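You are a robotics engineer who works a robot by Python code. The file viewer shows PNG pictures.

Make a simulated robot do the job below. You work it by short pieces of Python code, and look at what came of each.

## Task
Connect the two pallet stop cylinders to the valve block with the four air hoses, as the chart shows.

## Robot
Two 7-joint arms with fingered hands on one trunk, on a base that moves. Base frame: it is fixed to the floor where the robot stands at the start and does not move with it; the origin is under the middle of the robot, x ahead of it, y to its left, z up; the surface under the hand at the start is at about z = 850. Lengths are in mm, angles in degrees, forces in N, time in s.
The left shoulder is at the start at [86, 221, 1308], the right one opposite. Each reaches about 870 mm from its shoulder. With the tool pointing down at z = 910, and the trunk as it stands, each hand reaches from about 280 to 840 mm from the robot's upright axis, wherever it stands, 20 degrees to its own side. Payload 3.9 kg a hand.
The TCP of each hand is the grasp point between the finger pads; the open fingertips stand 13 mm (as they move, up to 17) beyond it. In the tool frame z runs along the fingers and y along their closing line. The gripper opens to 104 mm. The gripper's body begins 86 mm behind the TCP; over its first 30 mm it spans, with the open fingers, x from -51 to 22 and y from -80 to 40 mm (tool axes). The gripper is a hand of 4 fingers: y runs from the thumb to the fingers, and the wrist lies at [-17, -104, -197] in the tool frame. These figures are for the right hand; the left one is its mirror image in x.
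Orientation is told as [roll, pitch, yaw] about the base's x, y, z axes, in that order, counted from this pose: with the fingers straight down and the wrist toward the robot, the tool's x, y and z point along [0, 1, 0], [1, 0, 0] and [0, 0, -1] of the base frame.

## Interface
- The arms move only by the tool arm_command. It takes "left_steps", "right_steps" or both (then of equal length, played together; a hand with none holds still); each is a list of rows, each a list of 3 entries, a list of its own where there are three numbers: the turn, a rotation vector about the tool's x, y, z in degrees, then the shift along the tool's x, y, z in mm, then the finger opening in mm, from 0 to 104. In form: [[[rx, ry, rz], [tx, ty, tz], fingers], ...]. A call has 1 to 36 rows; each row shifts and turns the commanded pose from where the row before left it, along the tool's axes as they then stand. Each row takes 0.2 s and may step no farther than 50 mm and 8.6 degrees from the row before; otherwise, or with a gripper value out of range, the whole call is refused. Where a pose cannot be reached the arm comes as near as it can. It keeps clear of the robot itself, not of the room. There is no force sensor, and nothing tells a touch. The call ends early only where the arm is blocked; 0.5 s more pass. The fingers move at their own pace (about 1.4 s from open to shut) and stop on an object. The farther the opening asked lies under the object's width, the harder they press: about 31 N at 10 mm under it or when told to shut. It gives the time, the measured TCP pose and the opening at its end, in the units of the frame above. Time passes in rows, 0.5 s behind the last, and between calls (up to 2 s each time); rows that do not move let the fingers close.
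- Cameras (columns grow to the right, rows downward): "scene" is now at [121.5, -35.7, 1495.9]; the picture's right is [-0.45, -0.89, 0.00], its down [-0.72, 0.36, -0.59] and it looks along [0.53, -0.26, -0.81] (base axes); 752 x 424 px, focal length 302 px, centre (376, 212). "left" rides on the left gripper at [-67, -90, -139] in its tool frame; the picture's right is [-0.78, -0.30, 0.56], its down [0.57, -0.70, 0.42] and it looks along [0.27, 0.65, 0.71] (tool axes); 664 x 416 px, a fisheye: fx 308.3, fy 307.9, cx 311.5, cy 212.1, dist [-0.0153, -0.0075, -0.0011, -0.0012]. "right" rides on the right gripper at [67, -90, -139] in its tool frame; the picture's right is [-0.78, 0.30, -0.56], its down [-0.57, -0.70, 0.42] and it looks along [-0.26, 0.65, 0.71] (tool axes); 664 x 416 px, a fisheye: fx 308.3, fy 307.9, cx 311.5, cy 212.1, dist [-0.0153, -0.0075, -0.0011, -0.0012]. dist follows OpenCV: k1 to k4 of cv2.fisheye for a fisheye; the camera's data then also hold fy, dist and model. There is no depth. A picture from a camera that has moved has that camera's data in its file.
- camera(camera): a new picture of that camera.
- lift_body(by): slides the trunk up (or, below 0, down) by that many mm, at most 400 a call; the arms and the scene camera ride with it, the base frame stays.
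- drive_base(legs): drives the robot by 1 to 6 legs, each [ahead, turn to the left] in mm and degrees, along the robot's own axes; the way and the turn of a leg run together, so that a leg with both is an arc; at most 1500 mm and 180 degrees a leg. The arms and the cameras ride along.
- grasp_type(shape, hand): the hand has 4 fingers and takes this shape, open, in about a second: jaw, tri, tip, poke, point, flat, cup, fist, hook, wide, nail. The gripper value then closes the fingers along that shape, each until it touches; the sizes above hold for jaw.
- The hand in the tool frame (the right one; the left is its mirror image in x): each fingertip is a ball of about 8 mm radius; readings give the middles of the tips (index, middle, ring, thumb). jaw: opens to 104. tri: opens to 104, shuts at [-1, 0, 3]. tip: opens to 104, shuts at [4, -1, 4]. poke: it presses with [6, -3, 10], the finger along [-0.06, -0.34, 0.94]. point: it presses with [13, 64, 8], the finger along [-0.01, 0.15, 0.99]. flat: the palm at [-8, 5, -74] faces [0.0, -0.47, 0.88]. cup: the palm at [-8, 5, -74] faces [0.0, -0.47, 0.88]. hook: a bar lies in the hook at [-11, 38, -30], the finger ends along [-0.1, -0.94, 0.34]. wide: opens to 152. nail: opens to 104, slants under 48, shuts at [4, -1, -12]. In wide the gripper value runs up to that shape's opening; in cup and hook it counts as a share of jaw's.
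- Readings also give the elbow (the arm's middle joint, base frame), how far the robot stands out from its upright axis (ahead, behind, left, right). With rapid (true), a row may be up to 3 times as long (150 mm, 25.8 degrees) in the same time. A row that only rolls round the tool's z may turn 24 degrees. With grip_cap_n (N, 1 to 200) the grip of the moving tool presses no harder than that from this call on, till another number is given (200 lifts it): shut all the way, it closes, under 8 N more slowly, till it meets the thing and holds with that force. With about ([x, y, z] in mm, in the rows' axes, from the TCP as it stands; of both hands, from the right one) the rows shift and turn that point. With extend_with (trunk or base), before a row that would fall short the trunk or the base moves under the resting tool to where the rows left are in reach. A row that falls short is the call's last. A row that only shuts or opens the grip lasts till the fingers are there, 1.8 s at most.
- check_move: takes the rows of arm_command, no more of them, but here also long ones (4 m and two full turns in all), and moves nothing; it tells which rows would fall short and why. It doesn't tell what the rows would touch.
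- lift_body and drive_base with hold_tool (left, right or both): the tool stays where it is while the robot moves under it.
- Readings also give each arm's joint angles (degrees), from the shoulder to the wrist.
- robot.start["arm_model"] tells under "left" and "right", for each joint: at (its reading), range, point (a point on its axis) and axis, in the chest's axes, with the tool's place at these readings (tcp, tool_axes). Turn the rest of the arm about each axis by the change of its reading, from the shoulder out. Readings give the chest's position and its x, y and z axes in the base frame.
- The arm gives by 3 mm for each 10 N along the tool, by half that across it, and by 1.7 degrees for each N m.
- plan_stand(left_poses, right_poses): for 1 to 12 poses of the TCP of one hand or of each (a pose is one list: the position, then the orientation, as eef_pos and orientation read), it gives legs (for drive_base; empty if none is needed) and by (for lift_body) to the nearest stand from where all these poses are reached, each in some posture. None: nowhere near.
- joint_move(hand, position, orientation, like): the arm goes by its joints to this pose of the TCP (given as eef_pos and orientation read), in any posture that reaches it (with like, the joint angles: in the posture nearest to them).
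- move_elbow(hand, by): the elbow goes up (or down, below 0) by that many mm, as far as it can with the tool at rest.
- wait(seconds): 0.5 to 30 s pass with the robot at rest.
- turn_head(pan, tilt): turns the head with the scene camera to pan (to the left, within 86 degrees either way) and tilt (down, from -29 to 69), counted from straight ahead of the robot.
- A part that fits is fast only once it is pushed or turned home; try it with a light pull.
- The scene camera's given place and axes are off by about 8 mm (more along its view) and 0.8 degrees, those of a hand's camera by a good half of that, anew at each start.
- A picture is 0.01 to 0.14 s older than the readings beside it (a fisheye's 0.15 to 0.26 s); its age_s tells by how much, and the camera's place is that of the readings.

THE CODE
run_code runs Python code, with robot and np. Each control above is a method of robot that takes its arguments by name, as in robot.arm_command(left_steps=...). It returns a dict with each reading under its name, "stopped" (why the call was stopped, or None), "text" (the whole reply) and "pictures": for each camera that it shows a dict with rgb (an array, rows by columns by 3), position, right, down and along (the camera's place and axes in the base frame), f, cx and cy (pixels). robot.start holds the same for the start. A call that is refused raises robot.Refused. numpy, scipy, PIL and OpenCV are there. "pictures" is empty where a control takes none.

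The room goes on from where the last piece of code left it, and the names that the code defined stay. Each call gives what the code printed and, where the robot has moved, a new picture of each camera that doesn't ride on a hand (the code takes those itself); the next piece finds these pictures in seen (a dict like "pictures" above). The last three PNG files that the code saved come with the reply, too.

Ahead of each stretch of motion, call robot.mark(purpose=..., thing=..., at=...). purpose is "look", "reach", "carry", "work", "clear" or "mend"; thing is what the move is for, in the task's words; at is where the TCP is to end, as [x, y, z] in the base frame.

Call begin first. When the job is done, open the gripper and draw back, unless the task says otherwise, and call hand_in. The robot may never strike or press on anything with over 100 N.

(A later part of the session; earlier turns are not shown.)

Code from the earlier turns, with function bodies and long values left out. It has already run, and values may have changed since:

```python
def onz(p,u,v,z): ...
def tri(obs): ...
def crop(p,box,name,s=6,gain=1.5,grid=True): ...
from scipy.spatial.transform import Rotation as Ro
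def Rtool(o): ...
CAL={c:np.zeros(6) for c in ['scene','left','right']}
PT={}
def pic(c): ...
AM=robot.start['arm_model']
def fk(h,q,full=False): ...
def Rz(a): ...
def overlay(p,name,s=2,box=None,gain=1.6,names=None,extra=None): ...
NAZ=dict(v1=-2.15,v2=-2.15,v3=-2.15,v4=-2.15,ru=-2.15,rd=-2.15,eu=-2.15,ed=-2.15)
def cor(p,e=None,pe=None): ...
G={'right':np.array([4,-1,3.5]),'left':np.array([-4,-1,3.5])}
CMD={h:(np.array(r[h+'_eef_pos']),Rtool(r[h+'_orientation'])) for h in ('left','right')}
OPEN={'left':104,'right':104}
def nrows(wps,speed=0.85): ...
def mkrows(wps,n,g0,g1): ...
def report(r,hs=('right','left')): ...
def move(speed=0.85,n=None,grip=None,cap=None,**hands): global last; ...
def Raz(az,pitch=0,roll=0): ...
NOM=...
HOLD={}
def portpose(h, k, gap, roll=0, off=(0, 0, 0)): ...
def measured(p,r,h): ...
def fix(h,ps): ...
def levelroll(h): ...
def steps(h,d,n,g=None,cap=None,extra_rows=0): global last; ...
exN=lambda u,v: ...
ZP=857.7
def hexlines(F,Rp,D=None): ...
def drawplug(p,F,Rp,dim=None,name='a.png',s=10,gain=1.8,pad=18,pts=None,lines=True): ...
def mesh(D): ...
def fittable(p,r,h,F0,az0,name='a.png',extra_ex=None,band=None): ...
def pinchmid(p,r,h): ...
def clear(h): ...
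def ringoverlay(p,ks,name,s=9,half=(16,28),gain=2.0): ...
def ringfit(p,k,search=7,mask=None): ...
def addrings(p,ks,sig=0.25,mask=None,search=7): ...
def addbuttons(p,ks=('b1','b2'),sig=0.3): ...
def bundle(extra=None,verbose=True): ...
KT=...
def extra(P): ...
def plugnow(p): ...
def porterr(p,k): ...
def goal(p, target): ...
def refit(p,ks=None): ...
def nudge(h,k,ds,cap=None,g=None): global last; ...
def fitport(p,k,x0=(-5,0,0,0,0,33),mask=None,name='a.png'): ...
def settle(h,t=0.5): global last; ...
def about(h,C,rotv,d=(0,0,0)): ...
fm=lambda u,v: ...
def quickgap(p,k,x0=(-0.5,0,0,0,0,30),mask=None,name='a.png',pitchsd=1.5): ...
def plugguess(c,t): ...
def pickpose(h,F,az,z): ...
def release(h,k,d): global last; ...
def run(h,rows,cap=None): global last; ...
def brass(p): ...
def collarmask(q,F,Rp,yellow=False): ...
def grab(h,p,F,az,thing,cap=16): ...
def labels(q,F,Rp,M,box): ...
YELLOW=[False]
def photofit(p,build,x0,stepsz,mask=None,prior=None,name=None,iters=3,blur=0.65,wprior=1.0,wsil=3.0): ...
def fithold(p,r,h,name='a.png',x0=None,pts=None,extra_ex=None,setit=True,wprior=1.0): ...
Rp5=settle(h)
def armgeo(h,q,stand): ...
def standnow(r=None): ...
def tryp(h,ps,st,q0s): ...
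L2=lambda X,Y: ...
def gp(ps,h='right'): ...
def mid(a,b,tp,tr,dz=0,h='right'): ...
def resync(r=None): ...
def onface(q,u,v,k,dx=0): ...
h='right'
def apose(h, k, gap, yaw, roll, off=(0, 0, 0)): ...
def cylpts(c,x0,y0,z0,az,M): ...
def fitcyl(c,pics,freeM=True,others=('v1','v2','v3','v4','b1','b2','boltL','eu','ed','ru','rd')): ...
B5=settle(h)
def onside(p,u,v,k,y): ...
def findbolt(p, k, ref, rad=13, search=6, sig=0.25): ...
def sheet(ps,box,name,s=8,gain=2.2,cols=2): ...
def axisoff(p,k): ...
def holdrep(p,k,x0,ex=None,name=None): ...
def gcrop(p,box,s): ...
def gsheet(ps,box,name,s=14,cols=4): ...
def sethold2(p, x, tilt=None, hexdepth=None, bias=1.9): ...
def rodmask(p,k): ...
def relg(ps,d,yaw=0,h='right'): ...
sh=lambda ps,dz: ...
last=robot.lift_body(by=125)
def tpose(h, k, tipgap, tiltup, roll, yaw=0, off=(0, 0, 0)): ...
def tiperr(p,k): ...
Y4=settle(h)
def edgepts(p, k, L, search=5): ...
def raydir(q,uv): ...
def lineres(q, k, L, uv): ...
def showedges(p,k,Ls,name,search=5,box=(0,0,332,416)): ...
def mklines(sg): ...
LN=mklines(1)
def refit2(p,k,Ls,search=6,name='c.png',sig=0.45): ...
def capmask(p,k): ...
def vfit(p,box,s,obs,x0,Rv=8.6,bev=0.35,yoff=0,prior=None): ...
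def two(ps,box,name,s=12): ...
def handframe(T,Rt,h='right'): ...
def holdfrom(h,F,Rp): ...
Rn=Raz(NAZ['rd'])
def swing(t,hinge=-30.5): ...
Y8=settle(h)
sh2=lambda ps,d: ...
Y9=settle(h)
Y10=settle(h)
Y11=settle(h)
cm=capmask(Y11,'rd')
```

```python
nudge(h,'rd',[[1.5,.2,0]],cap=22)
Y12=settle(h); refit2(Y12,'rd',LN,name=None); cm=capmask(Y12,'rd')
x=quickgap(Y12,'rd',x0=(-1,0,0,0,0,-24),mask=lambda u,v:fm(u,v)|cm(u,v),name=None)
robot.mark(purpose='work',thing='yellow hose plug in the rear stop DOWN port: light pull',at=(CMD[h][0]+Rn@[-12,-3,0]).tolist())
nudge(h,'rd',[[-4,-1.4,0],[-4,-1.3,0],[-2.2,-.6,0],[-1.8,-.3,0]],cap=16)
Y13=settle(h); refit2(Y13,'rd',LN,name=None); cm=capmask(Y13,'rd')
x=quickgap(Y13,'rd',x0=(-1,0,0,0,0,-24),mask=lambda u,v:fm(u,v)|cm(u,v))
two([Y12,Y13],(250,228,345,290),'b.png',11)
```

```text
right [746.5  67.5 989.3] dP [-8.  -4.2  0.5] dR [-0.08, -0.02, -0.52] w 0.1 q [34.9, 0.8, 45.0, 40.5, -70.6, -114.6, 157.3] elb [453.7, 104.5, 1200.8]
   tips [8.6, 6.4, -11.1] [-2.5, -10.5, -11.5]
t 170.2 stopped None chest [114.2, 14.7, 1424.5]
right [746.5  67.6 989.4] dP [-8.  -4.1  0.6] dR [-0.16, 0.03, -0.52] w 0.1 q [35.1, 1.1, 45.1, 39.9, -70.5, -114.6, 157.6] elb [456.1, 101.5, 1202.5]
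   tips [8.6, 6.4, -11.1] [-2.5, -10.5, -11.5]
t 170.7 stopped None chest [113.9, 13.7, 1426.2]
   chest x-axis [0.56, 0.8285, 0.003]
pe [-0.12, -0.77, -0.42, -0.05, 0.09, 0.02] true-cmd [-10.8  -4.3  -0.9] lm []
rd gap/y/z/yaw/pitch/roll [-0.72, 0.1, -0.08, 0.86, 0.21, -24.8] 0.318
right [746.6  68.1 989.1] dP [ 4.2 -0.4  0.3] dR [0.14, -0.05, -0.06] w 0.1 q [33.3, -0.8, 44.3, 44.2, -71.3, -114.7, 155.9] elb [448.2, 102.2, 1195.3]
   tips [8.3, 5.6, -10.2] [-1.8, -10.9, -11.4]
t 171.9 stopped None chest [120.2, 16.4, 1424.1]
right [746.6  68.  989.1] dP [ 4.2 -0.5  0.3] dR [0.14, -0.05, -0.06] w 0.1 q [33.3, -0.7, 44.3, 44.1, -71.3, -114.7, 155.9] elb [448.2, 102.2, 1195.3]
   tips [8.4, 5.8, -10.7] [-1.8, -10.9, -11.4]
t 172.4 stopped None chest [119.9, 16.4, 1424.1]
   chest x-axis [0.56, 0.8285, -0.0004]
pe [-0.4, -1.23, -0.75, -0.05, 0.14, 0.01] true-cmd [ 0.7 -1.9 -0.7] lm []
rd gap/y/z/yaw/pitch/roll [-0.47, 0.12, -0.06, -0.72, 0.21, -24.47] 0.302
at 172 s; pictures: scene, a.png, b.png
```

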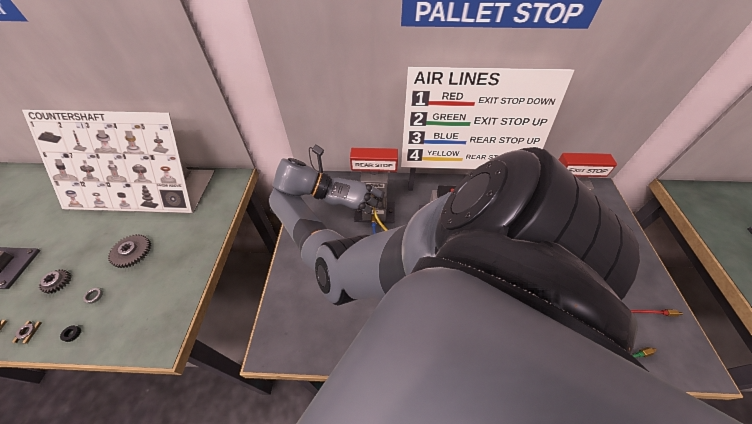

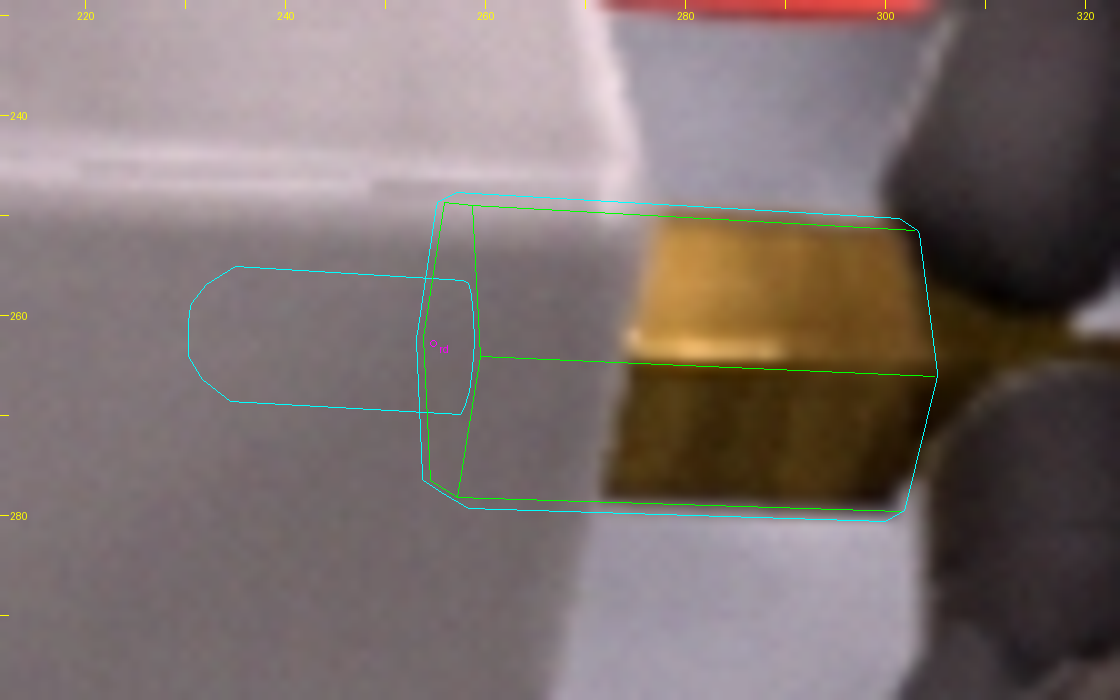

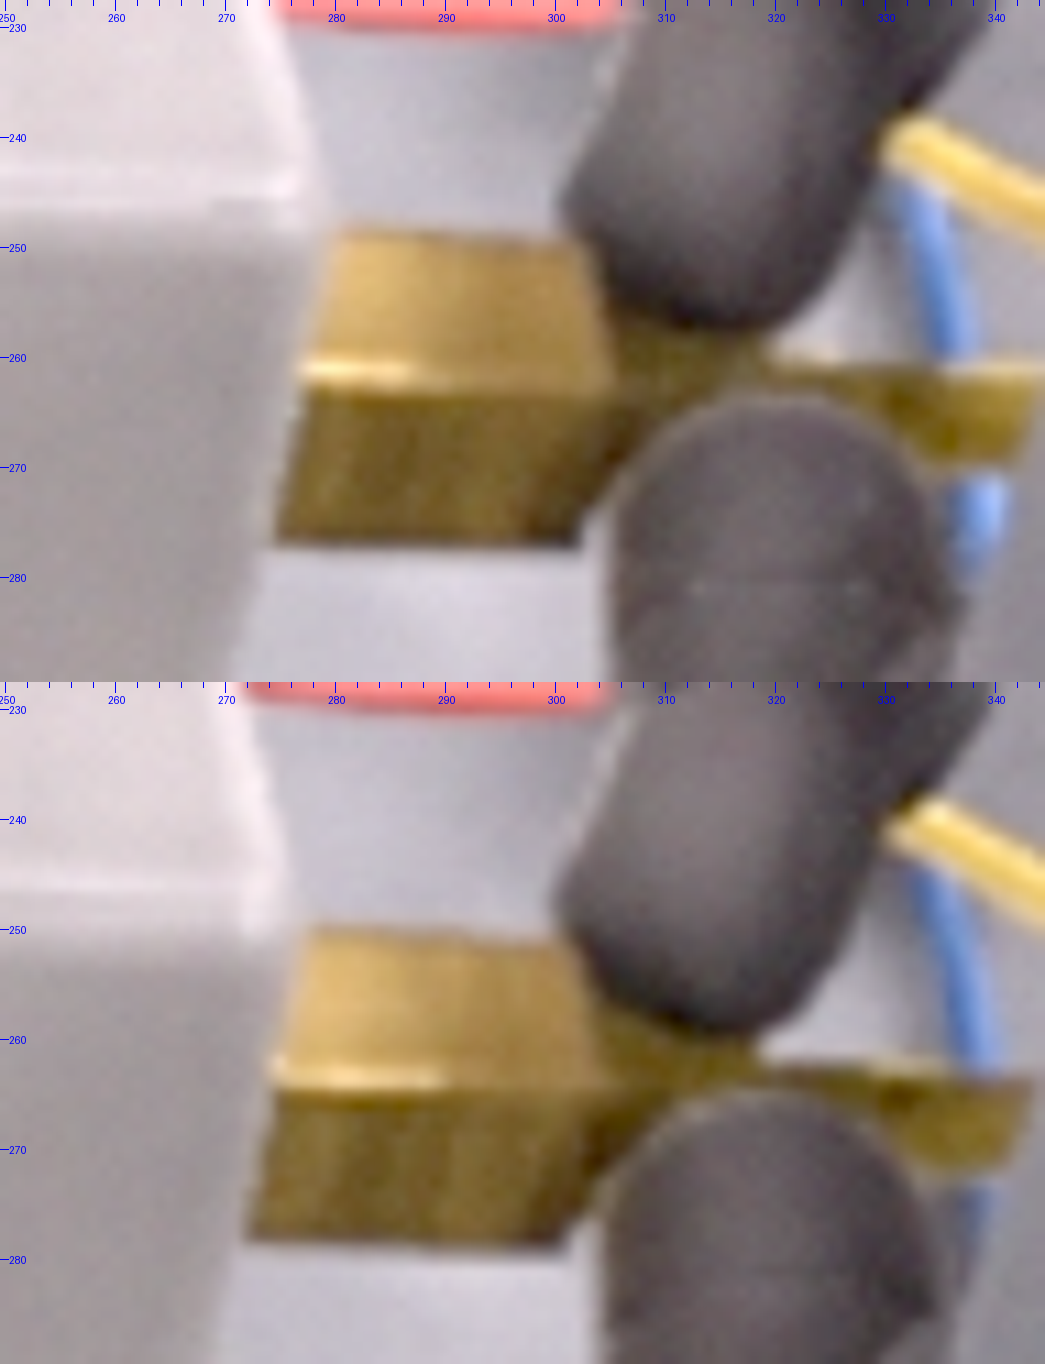

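```python
S18=pic('scene')
crop(Y9,(235,130,365,200),'a.png',s=10,gain=1.5)
q=cor(Y9)
for nm,uv in dict(y=(257.5,158),b=(286,159),r=(302,145),g=(342,161)).items(): print(nm,onz(q,*uv,ZP))
q=cor(S18); crop(S18,(620,290,700,370),'b.png',s=10,gain=1.5)
for nm,uv in dict(r=(672,313),g=(646,352)).items(): print(nm,onz(q,*uv,ZP))
print({k:np.round(PT[k]).tolist() for k in ['cYR','tYR','cBR_','cRR','tRR','cGR','tGR']})
print(CAL)
```

```text
y [ 661.9 -498.8  857.7]
b [ 585.3 -518.2  857.7]
r [ 497.3 -675.2  857.7]
g [ 403.4 -571.7  857.7]
r [ 495.5 -672.8  857.7]
g [ 404.9 -559.9  857.7]
{'cYR': [664.0, -635.0, 858.0], 'tYR': [662.0, -676.0, 858.0], 'cBR_': [581.0, -607.0, 858.0], 'cRR': [497.0, -658.0, 858.0], 'tRR': [496.0, -698.0, 858.0], 'cGR': [406.0, -527.0, 858.0], 'tGR': [404.0, -568.0, 858.0]}
{'scene': array([-0.8,  4.6, 12.4, -0.5,  0.2,  0.6]), 'left': array([-0. , -6.1,  4.8, -0.1,  0.2,  0.2]), 'right': array([ 2.4,  1.8, -0.7, -0.2, -0.2, -0.3])}
at 172 s; pictures: a.png, b.png
```

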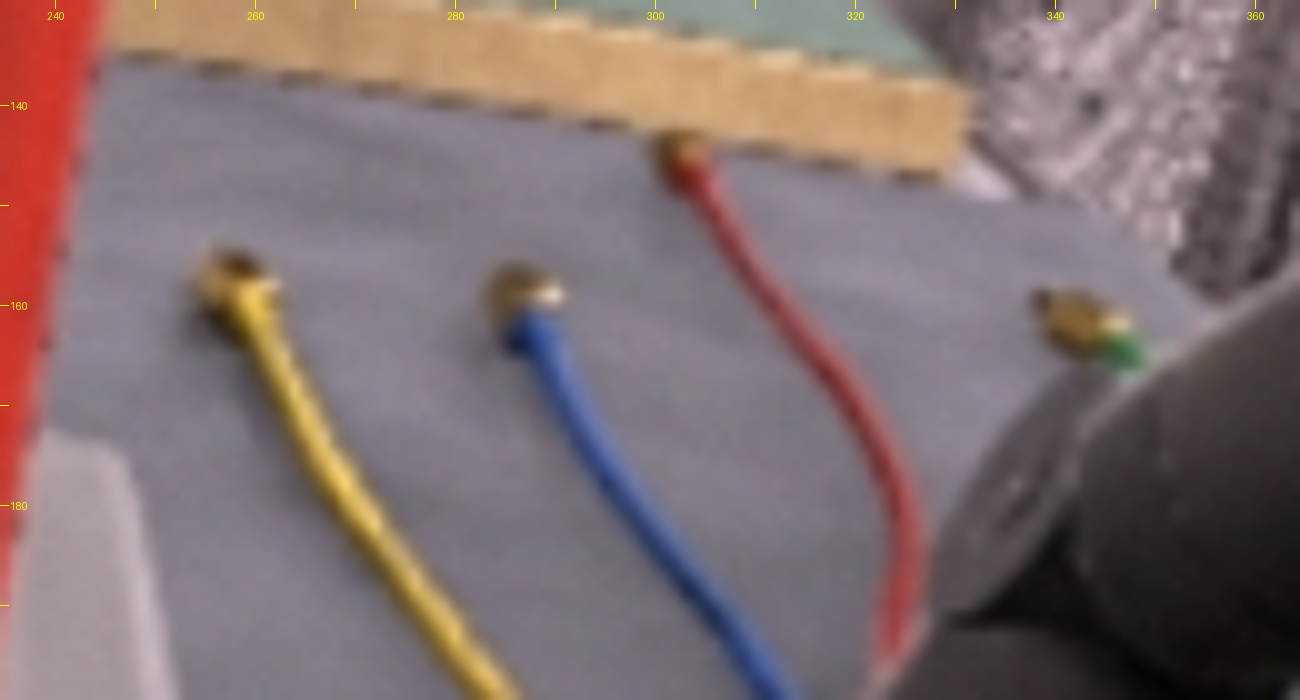

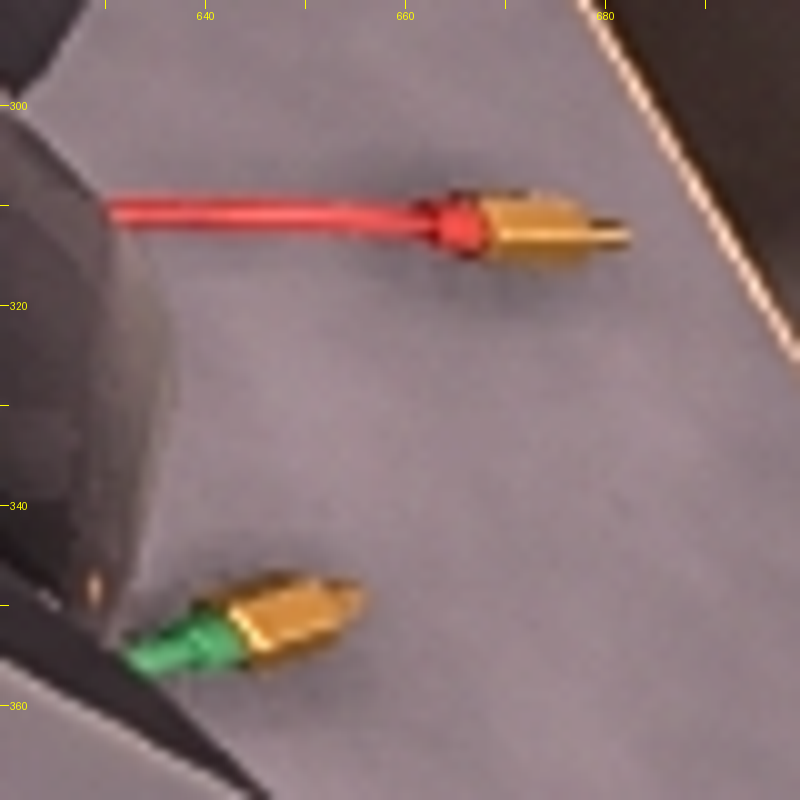

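```python
L='left'
HOLD[L]=holdfrom(L,[29.8,-6.2,0.4],Raz(-8.4,5.8))
def virt(ps,stand):
    s0=standnow(); Q=Rz(s0[2]-stand[2]); return (np.array([s0[0],s0[1],s0[3]])+Q@(ps[0]-[stand[0],stand[1],stand[3]]),Q@ps[1])
def chk(h,wps,g=20):
    P,R=CMD[h]; rows=[]
    for P2,R2_ in wps:
        rows.append([np.degrees(Ro.from_matrix(R.T@R2_).as_rotvec()).tolist(),(R.T@(P2-P)).tolist(),g]); P,R=P2,R2_
    return robot.check_move(**{h+'_steps':rows})['text'].split('\n')[0][:170]
ENDS=dict(blue=(np.array([585,-530,ZP]),-90,'v3',6),yellow=(np.array([662,-511,ZP]),-90,'v4',6),green=(np.array([408,-572,ZP]),-75,'eu',12),red=(np.array([496,-685,ZP]),-90,'ed',28))
def seq(nm,stand,dz=0):
    F,az,k,roll=ENDS[nm]; pk=pickpose(L,F,az,856); hv=pickpose(L,F,az,930); a1=pickpose(L,F,az,890)
    s2=tuple(stand[:3])+(stand[3]+dz,)
    ap=apose(L,k,45,-16,roll,(0,2,4)); pr=portpose(L,k,17,roll); fin=portpose(L,k,-10,roll)
    A=[virt(p_,stand) for p_ in (hv,pk,a1)]; Bq=[virt(p_,s2) for p_ in (ap,pr,fin)]
    return A+[mid(A[-1],Bq[0],.6,.45,8,L)]+Bq
for stand in [(105,-353,-60,1300),(105,-400,-50,1300),(90,-450,-40,1300),(90,-500,-25,1300)]:
    print(stand)
    for nm in ENDS: print('  ',nm,chk(L,seq(nm,stand,120 if nm=='red' else 0)))
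```

```text
(105, -353, -60, 1300)
   blue left hand would fall short: row 1, 2, 3, 4, 5, 6, 7 (row 1: the arm would meet the robot's body; short by 162.0 mm and 59.0 degrees; another posture of the arm reaches th
   yellow every row is in reach
   green left hand would fall short: row 1, 2, 3, 4, 5, 6, 7 (row 1: joint 4, 6 at its end (1 is at the shoulder); short by 301.0 mm and 97.0 degrees; another posture of the arm r
   red every row is in reach
(105, -400, -50, 1300)
   blue left hand would fall short: row 1, 2, 3, 4, 5, 6, 7 (row 1: the arm would meet the robot's body; short by 145.0 mm and 47.0 degrees; another posture of the arm reaches th
   yellow every row is in reach
   green left hand would fall short: row 1, 2, 3, 4, 5, 6, 7 (row 1: joint 4, 6 at its end (1 is at the shoulder); short by 322.0 mm and 88.0 degrees; another posture of the arm r
   red every row is in reach
(90, -450, -40, 1300)
   blue every row is in reach
   yellow every row is in reach
   green left hand would fall short: row 1, 2, 3, 4, 5, 6, 7 (row 1: joint 4, 6 at its end (1 is at the shoulder); short by 327.0 mm and 80.0 degrees; another posture of the arm r
   red every row is in reach
(90, -500, -25, 1300)
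   blue every row is in reach
   yellow every row is in reach
   green left hand would fall short: row 1, 2, 3, 4, 5 (row 1: joint 4, 6 at its end (1 is at the shoulder); short by 348.0 mm and 66.0 degrees; another posture of the arm reaches
   red every row is in reach
at 172 s; pictures: scene
```

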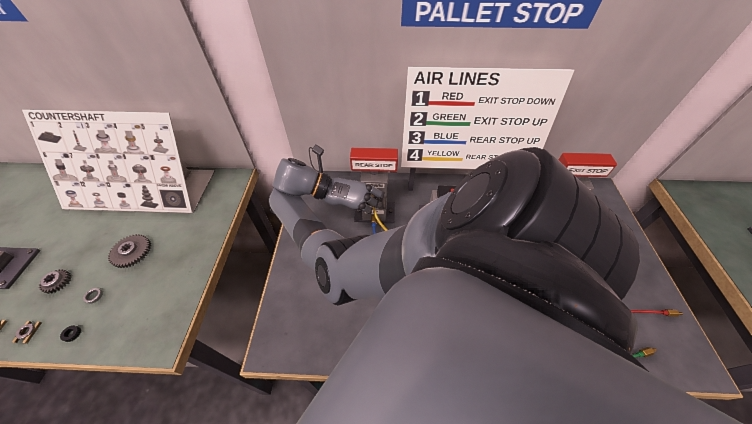

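```python
for stand in [(105,-353,-60,1300),(105,-400,-50,1300),(90,-450,-40,1300),(60,-450,-40,1300),(90,-500,-25,1300),(90,-500,-35,1300)]:
    print(stand)
    via=virt(pickpose(L,np.array([690,-480,ZP]),-80,960),stand)
    for nm in ('blue','green'): print('  ',nm,chk(L,[via]+seq(nm,stand)))
```

```text
(105, -353, -60, 1300)
   blue every row is in reach
   green every row is in reach
(105, -400, -50, 1300)
   blue every row is in reach
   green every row is in reach
(90, -450, -40, 1300)
   blue every row is in reach
   green every row is in reach
(60, -450, -40, 1300)
   blue every row is in reach
   green every row is in reach
(90, -500, -25, 1300)
   blue every row is in reach
   green every row is in reach
(90, -500, -35, 1300)
   blue every row is in reach
   green every row is in reach
at 172 s; pictures: scene
```

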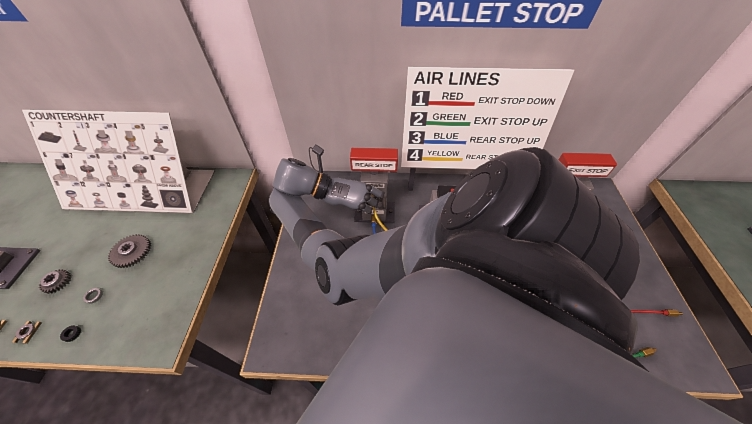

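```python
print(AM['left']['range'])
qpick=np.array([-30,25,-10,115,-10,-60,95.]); qins=np.array([25,-2,25,70,-50,-110,148.])
print(fk('left',qpick)[0],fk('right',qpick)[0])
for stand in [(105,-353,-60,1300),(100,-410,-50,1300),(90,-450,-45,1300),(80,-480,-40,1300),(90,-500,-25,1300)]:
    print(stand)
    for nm,(F,az,k,roll) in ENDS.items():
        q,e,m=tryp(L,pickpose(L,F,az,856),stand,[qpick]); s2=tuple(stand[:3])+(stand[3]+(120 if nm=='red' else 0),)
        q2,e2,m2=tryp(L,portpose(L,k,0,roll),s2,[qins])
        print('  ',nm,np.round(q).astype(int),round(e,1),round(m),'|',np.round(q2).astype(int),round(e2,1),round(m2))
```

```text
[[-66.0, 170.0], [-23.0, 147.0], [-147.0, 147.0], [2.0, 144.0], [-164.0, 164.0], [-115.0, 115.0], [-172.0, 172.0]]
[ 389.9  375.5 -484.6] [ 389.9 -375.4 -484.5]
(105, -353, -60, 1300)
   blue [-34  17 -16 120 -29 -68 107] 0.0 24 | [   6   -1   53   95  -47 -103  121] 0.0 12
   yellow [-30  22  -6 116 -17 -65 101] 0.0 28 | [  12   -4   54   93  -53 -103  122] 0.0 12
   green [-35   3 -43 113 -56 -90 133] 0.0 25 | [  36  -11   59   65  -75 -104  144] 0.0 11
   red [-13   4 -31 103 -40 -83 114] 0.0 27 | [  43   -7   72   47  -95 -104  154] 0.0 11
(100, -410, -50, 1300)
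   blue [-33  19 -19 121 -27 -65 101] 0.0 23 | [   5    3   43   92  -43 -103  121] 0.0 12
   yellow [-27  25 -10 115 -14 -62  96] 0.0 29 | [  11   -2   44   90  -50 -103  122] 0.0 12
   green [-38   7 -47 116 -58 -84 130] 0.0 28 | [  33  -12   47   65  -71 -104  142] 0.0 11
   red [-16   5 -36 106 -42 -79 110] 0.0 28 | [  40  -11   60   46  -92 -104  152] 0.0 11
(90, -450, -45, 1300)
   blue [-33  22 -18 121 -23 -62  98] 0.0 23 | [   5    7   38   88  -39 -103  121] 0.0 12
   yellow [-26  27 -10 115 -11 -60  93] 0.0 29 | [  10    2   38   87  -46 -103  122] 0.0 12
   green [-42  11 -46 119 -57 -79 127] 0.0 24 | [  31  -11   42   64  -69 -104  141] 0.0 11
   red [-18   7 -37 108 -41 -76 107] 0.0 30 | [  38  -10   52   46  -87 -104  151] 0.0 11
(80, -480, -40, 1300)
   blue [-30  24 -18 120 -20 -60  94] 0.0 24 | [   9   10   35   83  -39 -101  120] 0.0 14
   yellow [-23  29 -11 113  -7 -58  89] 0.0 31 | [  11    6   33   83  -42 -103  123] 0.0 12
   green [-43  14 -45 120 -56 -75 124] 0.0 23 | [  32  -10   37   61  -66 -103  141] 0.0 12
   red [-18   8 -38 109 -39 -74 103] 0.0 31 | [  38   -8   45   42  -84 -104  151] 0.0 11
(90, -500, -25, 1300)
   blue [-19  22 -28 115 -19 -62  87] 0.0 29 | [ 18   5  23  76 -43 -99 122] 0.0 16
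   yellow [ -9  26 -22 107  -8 -60  82] 0.0 37 | [  20    2   21   75  -45 -102  125] 0.0 13
   green [-38  13 -51 117 -56 -72 115] 0.0 27 | [  37  -12   21   48  -59 -105  147] 0.0 10
   red [-13   4 -46 103 -40 -71  97] 0.0 27 | [  49  -11   38   20  -81 -104  161] 0.1 11
at 172 s; pictures: none, as the robot has not moved
```

```python
crop(Rp5,(400,0,664,260),'a.png',s=4,gain=1.3); crop(B5,(400,0,664,260),'b.png',s=4,gain=1.3); crop(Y4,(400,0,664,260),'c.png',s=4,gain=1.3)
```

```text
at 172 s; pictures: a.png, b.png, c.png
```

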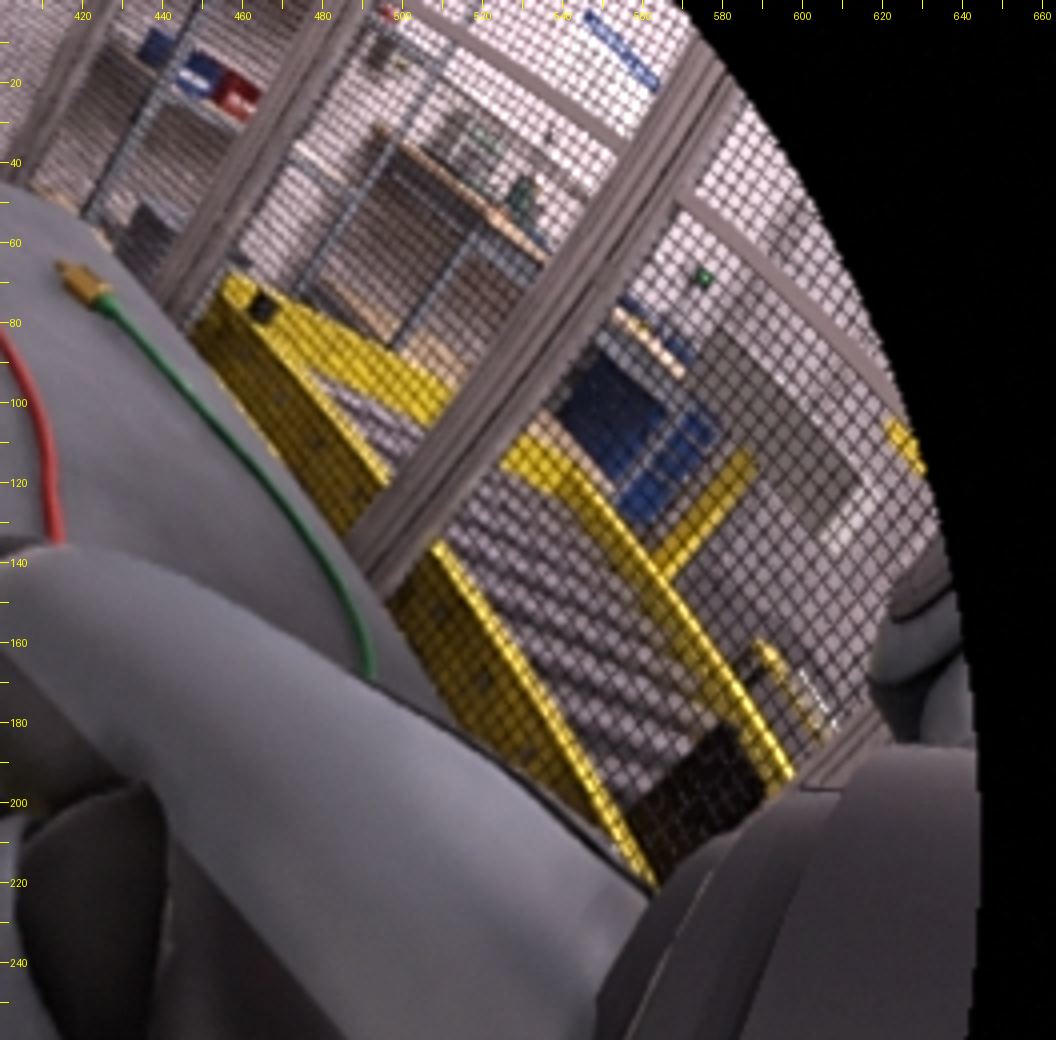

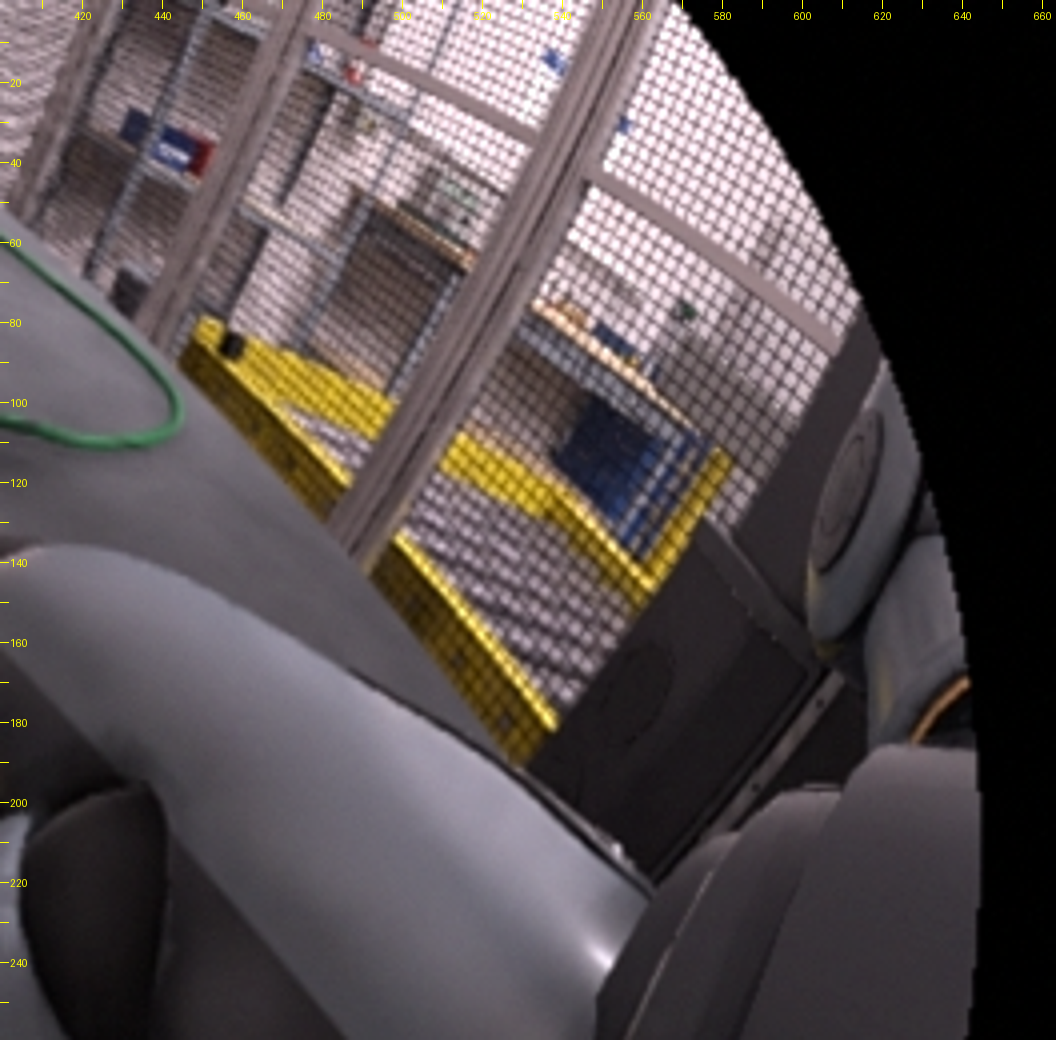

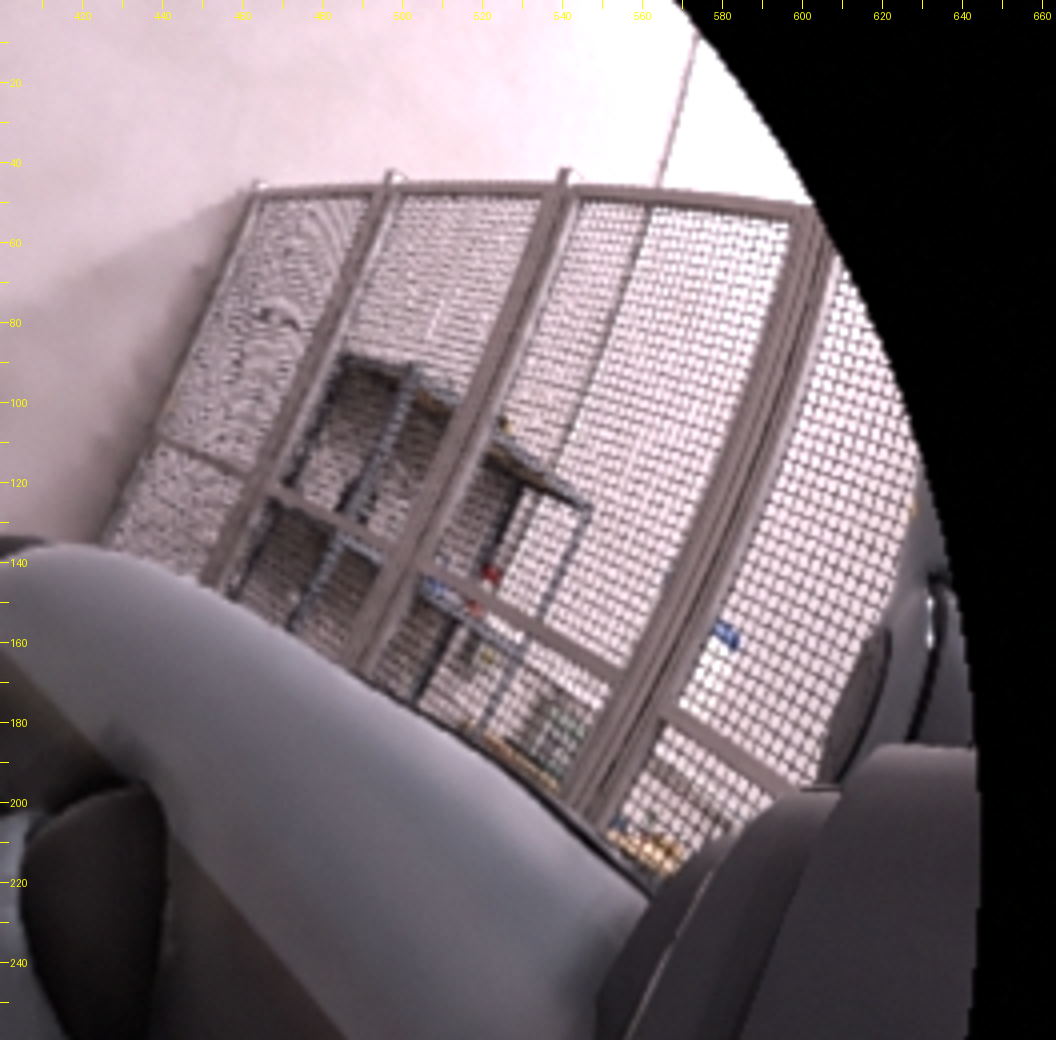

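```python
ob=[(cor(p),400+X/4-.5,Y/4-.5) for p,X,Y in [(Rp5,682,203),(B5,592,186),(Y4,668,724)]]
print(tri(ob))
```

```text
(array([ -793.8, -1081.7,  1188.3]), [2.2, 3.3, 1.3])
at 172 s; pictures: none, as the robot has not moved
```

```python
ST2=(95,-435,-47,1301)
s0=standnow(); print(s0)
h='right'; P,R=CMD[h]; Rn=Raz(NAZ['rd'])
r0=(P+Rn@[2.5,0,0],R); r1=relg(r0,Rn@[-9,3,5]); r2=relg(r0,Rn@[-28,12,22],10)
parkR=(np.array([s0[0],s0[1],s0[3]])+Rz(s0[2])@[400,-380,-170],Rtool([0,0,s0[2]-65]))
mR=mid(r2,parkR,.5,.5); print(parkR[0],gp(mR)); print(chk(h,[r0,r1,r2,mR,parkR]))
Fb,azb=np.array([585,-530,ZP]),-90
hovL=virt(pickpose(L,Fb,azb,857+85),ST2); viaL=virt(pickpose(L,np.array([690,-440,ZP]),-120,1030),ST2)
print(CMD[L][0],viaL[0],hovL[0]); print(chk(L,[viaL,hovL])); 
mL=mid(CMD[L],hovL,.5,.5,h=L); mL=(mL[0]+Rz(s0[2]+25)@[60,0,0],mL[1]); print(mL[0],chk(L,[mL,hovL]))
wp=[r0,r1,r2,mR,parkR]; print(nrows(wp),nrows([CMD[L],mL,hovL]))
rows=mkrows(wp,nrows(wp),15,15); P_,R_=r0
for r_ in rows[:14]:
    P_=P_+R_@r_[1]; R_=R_@Ro.from_rotvec(np.radians(r_[0])).as_matrix()
    print([np.round(Rn.T@(P_+R_@X-PT['rd'])).tolist() for X in (G[h],[67,-90,-139],[20,55,-75])])
```

```text
(119.9, 16.4, np.float64(55.94443946225629), 1424.1)
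[ 658.7  135.  1254.1] [ 688.1  113.8 1144.3]
every row is in reach
[  72.6  575.  1275.3] [ -35.5  606.9 1139.8] [  74.6  510.  1051.8]
every row is in reach
[  82.5  601.5 1163.4] every row is in reach
19 14
[[-40.0, 5.0, 9.0], [23.0, 127.0, 104.0], [-66.0, -11.0, 89.0]]
[[-49.0, 9.0, 16.0], [6.0, 134.0, 111.0], [-75.0, -9.0, 96.0]]
[[-58.0, 14.0, 24.0], [-14.0, 143.0, 119.0], [-81.0, -7.0, 104.0]]
[[-65.0, 18.0, 38.0], [-32.0, 152.0, 132.0], [-83.0, -5.0, 119.0]]
[[-70.0, 22.0, 54.0], [-48.0, 158.0, 148.0], [-81.0, -3.0, 135.0]]
[[-74.0, 26.0, 71.0], [-63.0, 163.0, 165.0], [-79.0, -1.0, 152.0]]
[[-78.0, 29.0, 89.0], [-78.0, 166.0, 183.0], [-76.0, 1.0, 170.0]]
[[-82.0, 32.0, 107.0], [-92.0, 168.0, 203.0], [-72.0, 4.0, 188.0]]
[[-85.0, 35.0, 125.0], [-106.0, 168.0, 222.0], [-69.0, 8.0, 205.0]]
[[-89.0, 38.0, 143.0], [-120.0, 168.0, 242.0], [-66.0, 13.0, 222.0]]
[[-93.0, 41.0, 160.0], [-134.0, 167.0, 262.0], [-64.0, 19.0, 238.0]]
[[-98.0, 45.0, 177.0], [-147.0, 164.0, 282.0], [-62.0, 26.0, 253.0]]
[[-102.0, 48.0, 194.0], [-159.0, 161.0, 303.0], [-61.0, 33.0, 268.0]]
[[-106.0, 52.0, 211.0], [-171.0, 157.0, 323.0], [-60.0, 41.0, 283.0]]
at 172 s; pictures: scene
```

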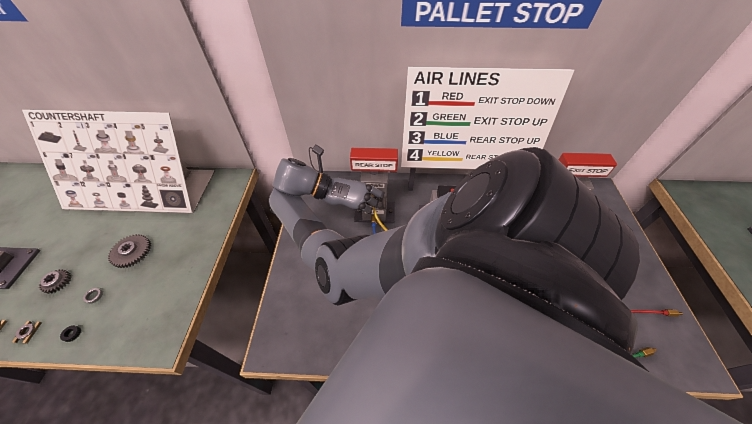

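```python
robot.mark(purpose='clear',thing='yellow hose plug in the rear stop DOWN port',at=parkR[0].tolist())
P,R=CMD[h]
run(h,[[[0,0,0],(R.T@(r0[0]-P)).tolist(),0],[[0,0,0],[0,0,0],22]]); CMD[h]=r0; print(last['right_gripper_width'])
last=robot.grasp_type(shape='nail',hand='left'); OPEN[L]=104
move(right=[r1,r2,mR,parkR],left=[mL,hovL],grip={L:24,'right':22})
Rr1=pic('right'); overlay(Rr1,'a.png',s=2,gain=1.6,names=['ru','rd','v1','v2','v3','v4'])
```

```text
23.6
right [ 657.2  133.4 1254.7] dP [-1.5 -1.6  0.6] dR [-0.02, -0.1, 0.06] w 23.2 q [19.4, -9.3, 14.0, 133.4, -48.4, -115.3, 22.5] elb [373.5, 75.3, 1164.2]
   tips [9.0, 18.5, -11.8] [-0.6, -20.4, -13.2]
left [  76.1  508.5 1051.6] dP [ 1.5 -1.5 -0.2] dR [0.15, -0.12, 0.14] w 23.7 q [-33.2, 13.3, -14.4, 134.5, -23.2, -73.9, 85.2] elb [-146.9, 106.2, 1177.3]
   tips [-9.3, 19.2, -11.5] [-1.0, -20.1, -13.8]
t 178.8 stopped None chest [119.0, 15.9, 1426.2]
at 179 s; pictures: scene, a.png
```

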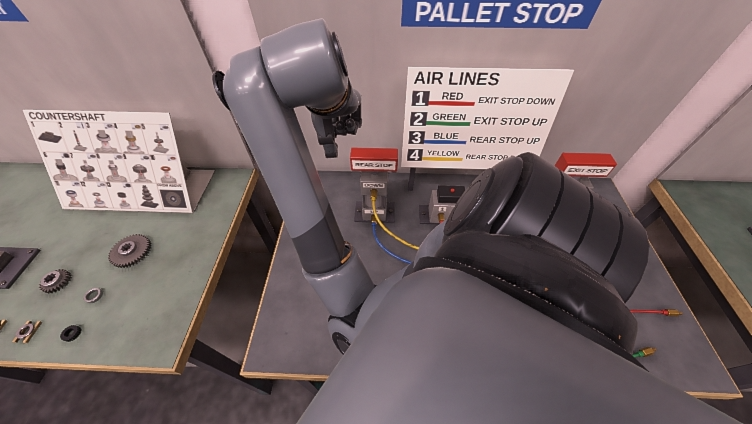

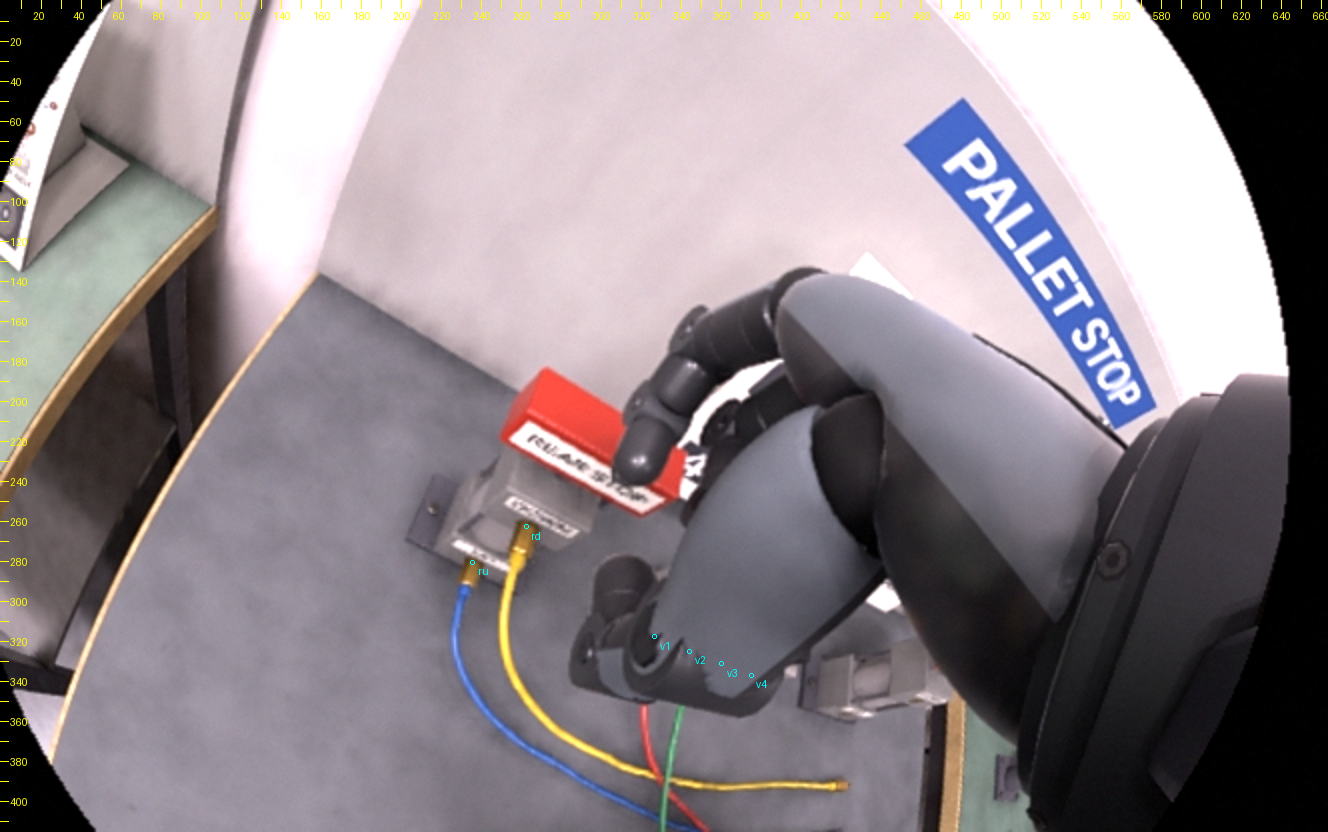

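```python
h='left'; YELLOW[0]=False
s0=standnow(); tgt=ST2
A_=np.array([[-np.cos(np.radians(s0[2])),np.cos(np.radians(tgt[2]))],[-np.sin(np.radians(s0[2])),np.sin(np.radians(tgt[2]))]]); d_,e_=np.linalg.solve(A_,[tgt[0]-s0[0],tgt[1]-s0[1]]); print(d_,e_)
robot.mark(purpose='reach',thing='blue hose plug (free end)',at=pickpose(L,Fb,azb,857+85)[0].tolist())
last=robot.drive_base(legs=[[-float(d_),0],[0,float(tgt[2]-s0[2])],[float(e_),0]]); print(last['stopped'],last['robot x, y, heading'])
last=robot.turn_head(pan=42,tilt=52); resync(); report(last)
L0=pic('left'); overlay(L0,'a.png',s=2,gain=1.6,names=['v1','v2','v3','v4','b1','b2','eu','ed'])
```

```text
333.5415934547565 238.68407584234
None [89.5, -439.2, -49.0]
right [  64.3 -992.2 1253.3] dP [0. 0. 0.] dR [0.0, 0.0, 0.0] w 23.2 q [19.4, -9.2, 14.0, 133.3, -48.4, -115.2, 22.6] elb [80.2, -699.9, 1167.1]
   tips [9.0, 18.5, -11.8] [-0.6, -20.4, -13.2]
left [ 576.2 -525.  1051.1] dP [0. 0. 0.] dR [0.0, 0.0, 0.0] w 23.7 q [-33.0, 13.3, -14.3, 134.5, -23.2, -74.0, 85.0] elb [245.6, -203.3, 1177.2]
   tips [-9.3, 19.2, -11.5] [-1.0, -20.1, -13.8]
t 189.0 stopped None chest [87.8, -440.2, 1425.7]
at 189 s; pictures: scene, a.png
```

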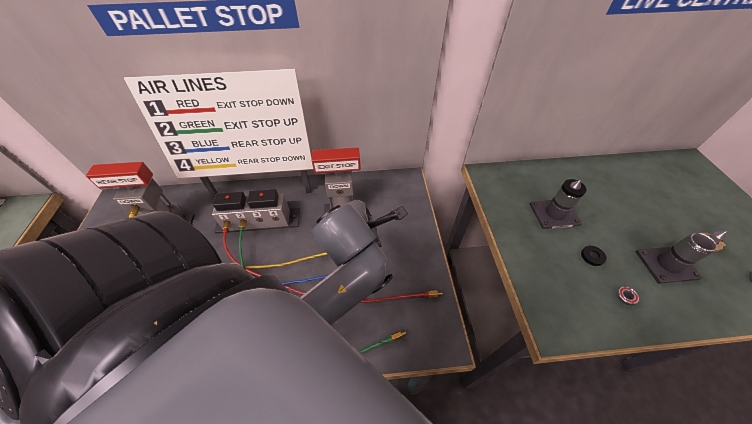

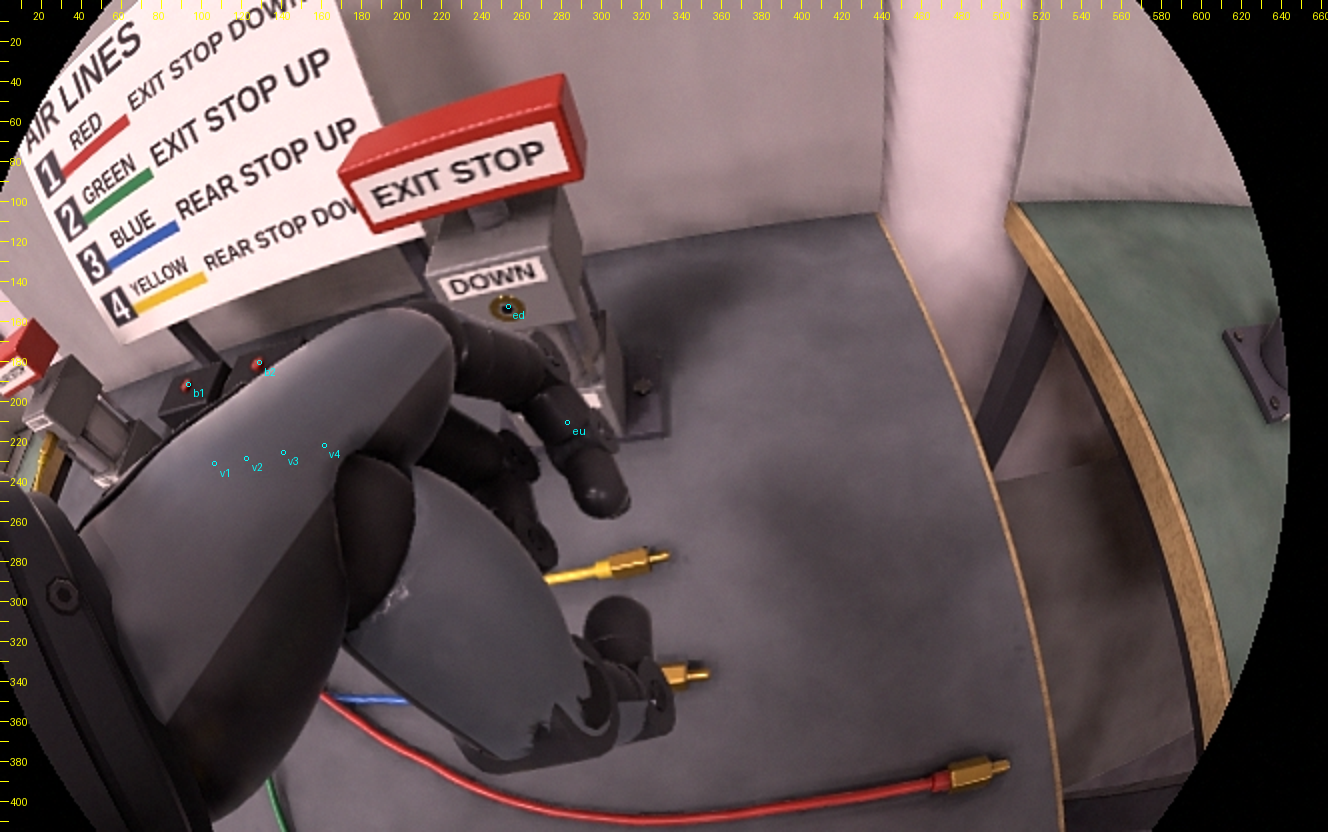

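```python
S19=pic('scene'); lastL0=last
robot.mark(purpose='reach',thing='blue hose plug (free end)',at=(CMD[L][0]-[0,0,125]).tolist())
last=robot.lift_body(by=-125)
for h_ in CMD: CMD[h_]=(CMD[h_][0]-[0,0,125],CMD[h_][1])
report(last,[L])
L1=pic('left'); overlay(L1,'a.png',s=2,gain=1.6,names=['v1','v2','v3','v4','b1','b2','eu','ed'])
print([(k[0],k[1],k[2:]) for k in KT]); print(NOM)
```

```text
left [ 577.8 -525.6  928.3] dP [ 1.6 -0.6  2.2] dR [-0.16, -0.15, 0.01] w 23.7 q [-32.9, 13.2, -14.3, 134.5, -23.1, -74.1, 84.9] elb [244.8, -203.7, 1048.4]
   tips [-9.3, 19.2, -11.5] [-1.0, -20.1, -13.8]
t 191.1 stopped None chest [88.8, -440.2, 1301.2]
[('right', array([11.6, 58.8,  3.9]), (318.7, 192, 2)), ('right', array([-11.4,  60.4,   3.4]), (344.2, 211.2, 2)), ('right', array([ 9.3, 25. ,  3.7]), (306.7, 231.5, 1.2)), ('right', array([ 9.3, 21.7,  4.1]), (306.5, 234, 1.2)), ('right', array([  5.8, -14.1,  -3.6]), (298, 280.5, 1.2)), ('right', array([  8.7,  20.2, -11.7]), (319.5, 226.7, 1.0)), ('right', array([  0. , -22.2, -13.5]), (310.8, 294, 1.5)), ('right', array([  7.5,   4.2, -10.9]), (313.3, 246.5, 1.2)), ('right', array([  0.9,  -9.9, -13. ]), (316, 278, 1.5)), ('left', array([-11.9,  58.3,   3.2]), (299.5, 203.5, 2)), ('left', array([11.1, 60.3,  4.7]), (273.5, 223.1, 2))]
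{'right': (array([  67.3,  -90.1, -139.3]), array([[-0.8, -0.6, -0.3],
       [ 0.3, -0.7,  0.6],
       [-0.6,  0.4,  0.7]])), 'left': (array([ -67.3,  -90.1, -139.3]), array([[-0.8,  0.6,  0.3],
       [-0.3, -0.7,  0.6],
       [ 0.6,  0.4,  0.7]]))}
at 191 s; pictures: scene, a.png
```

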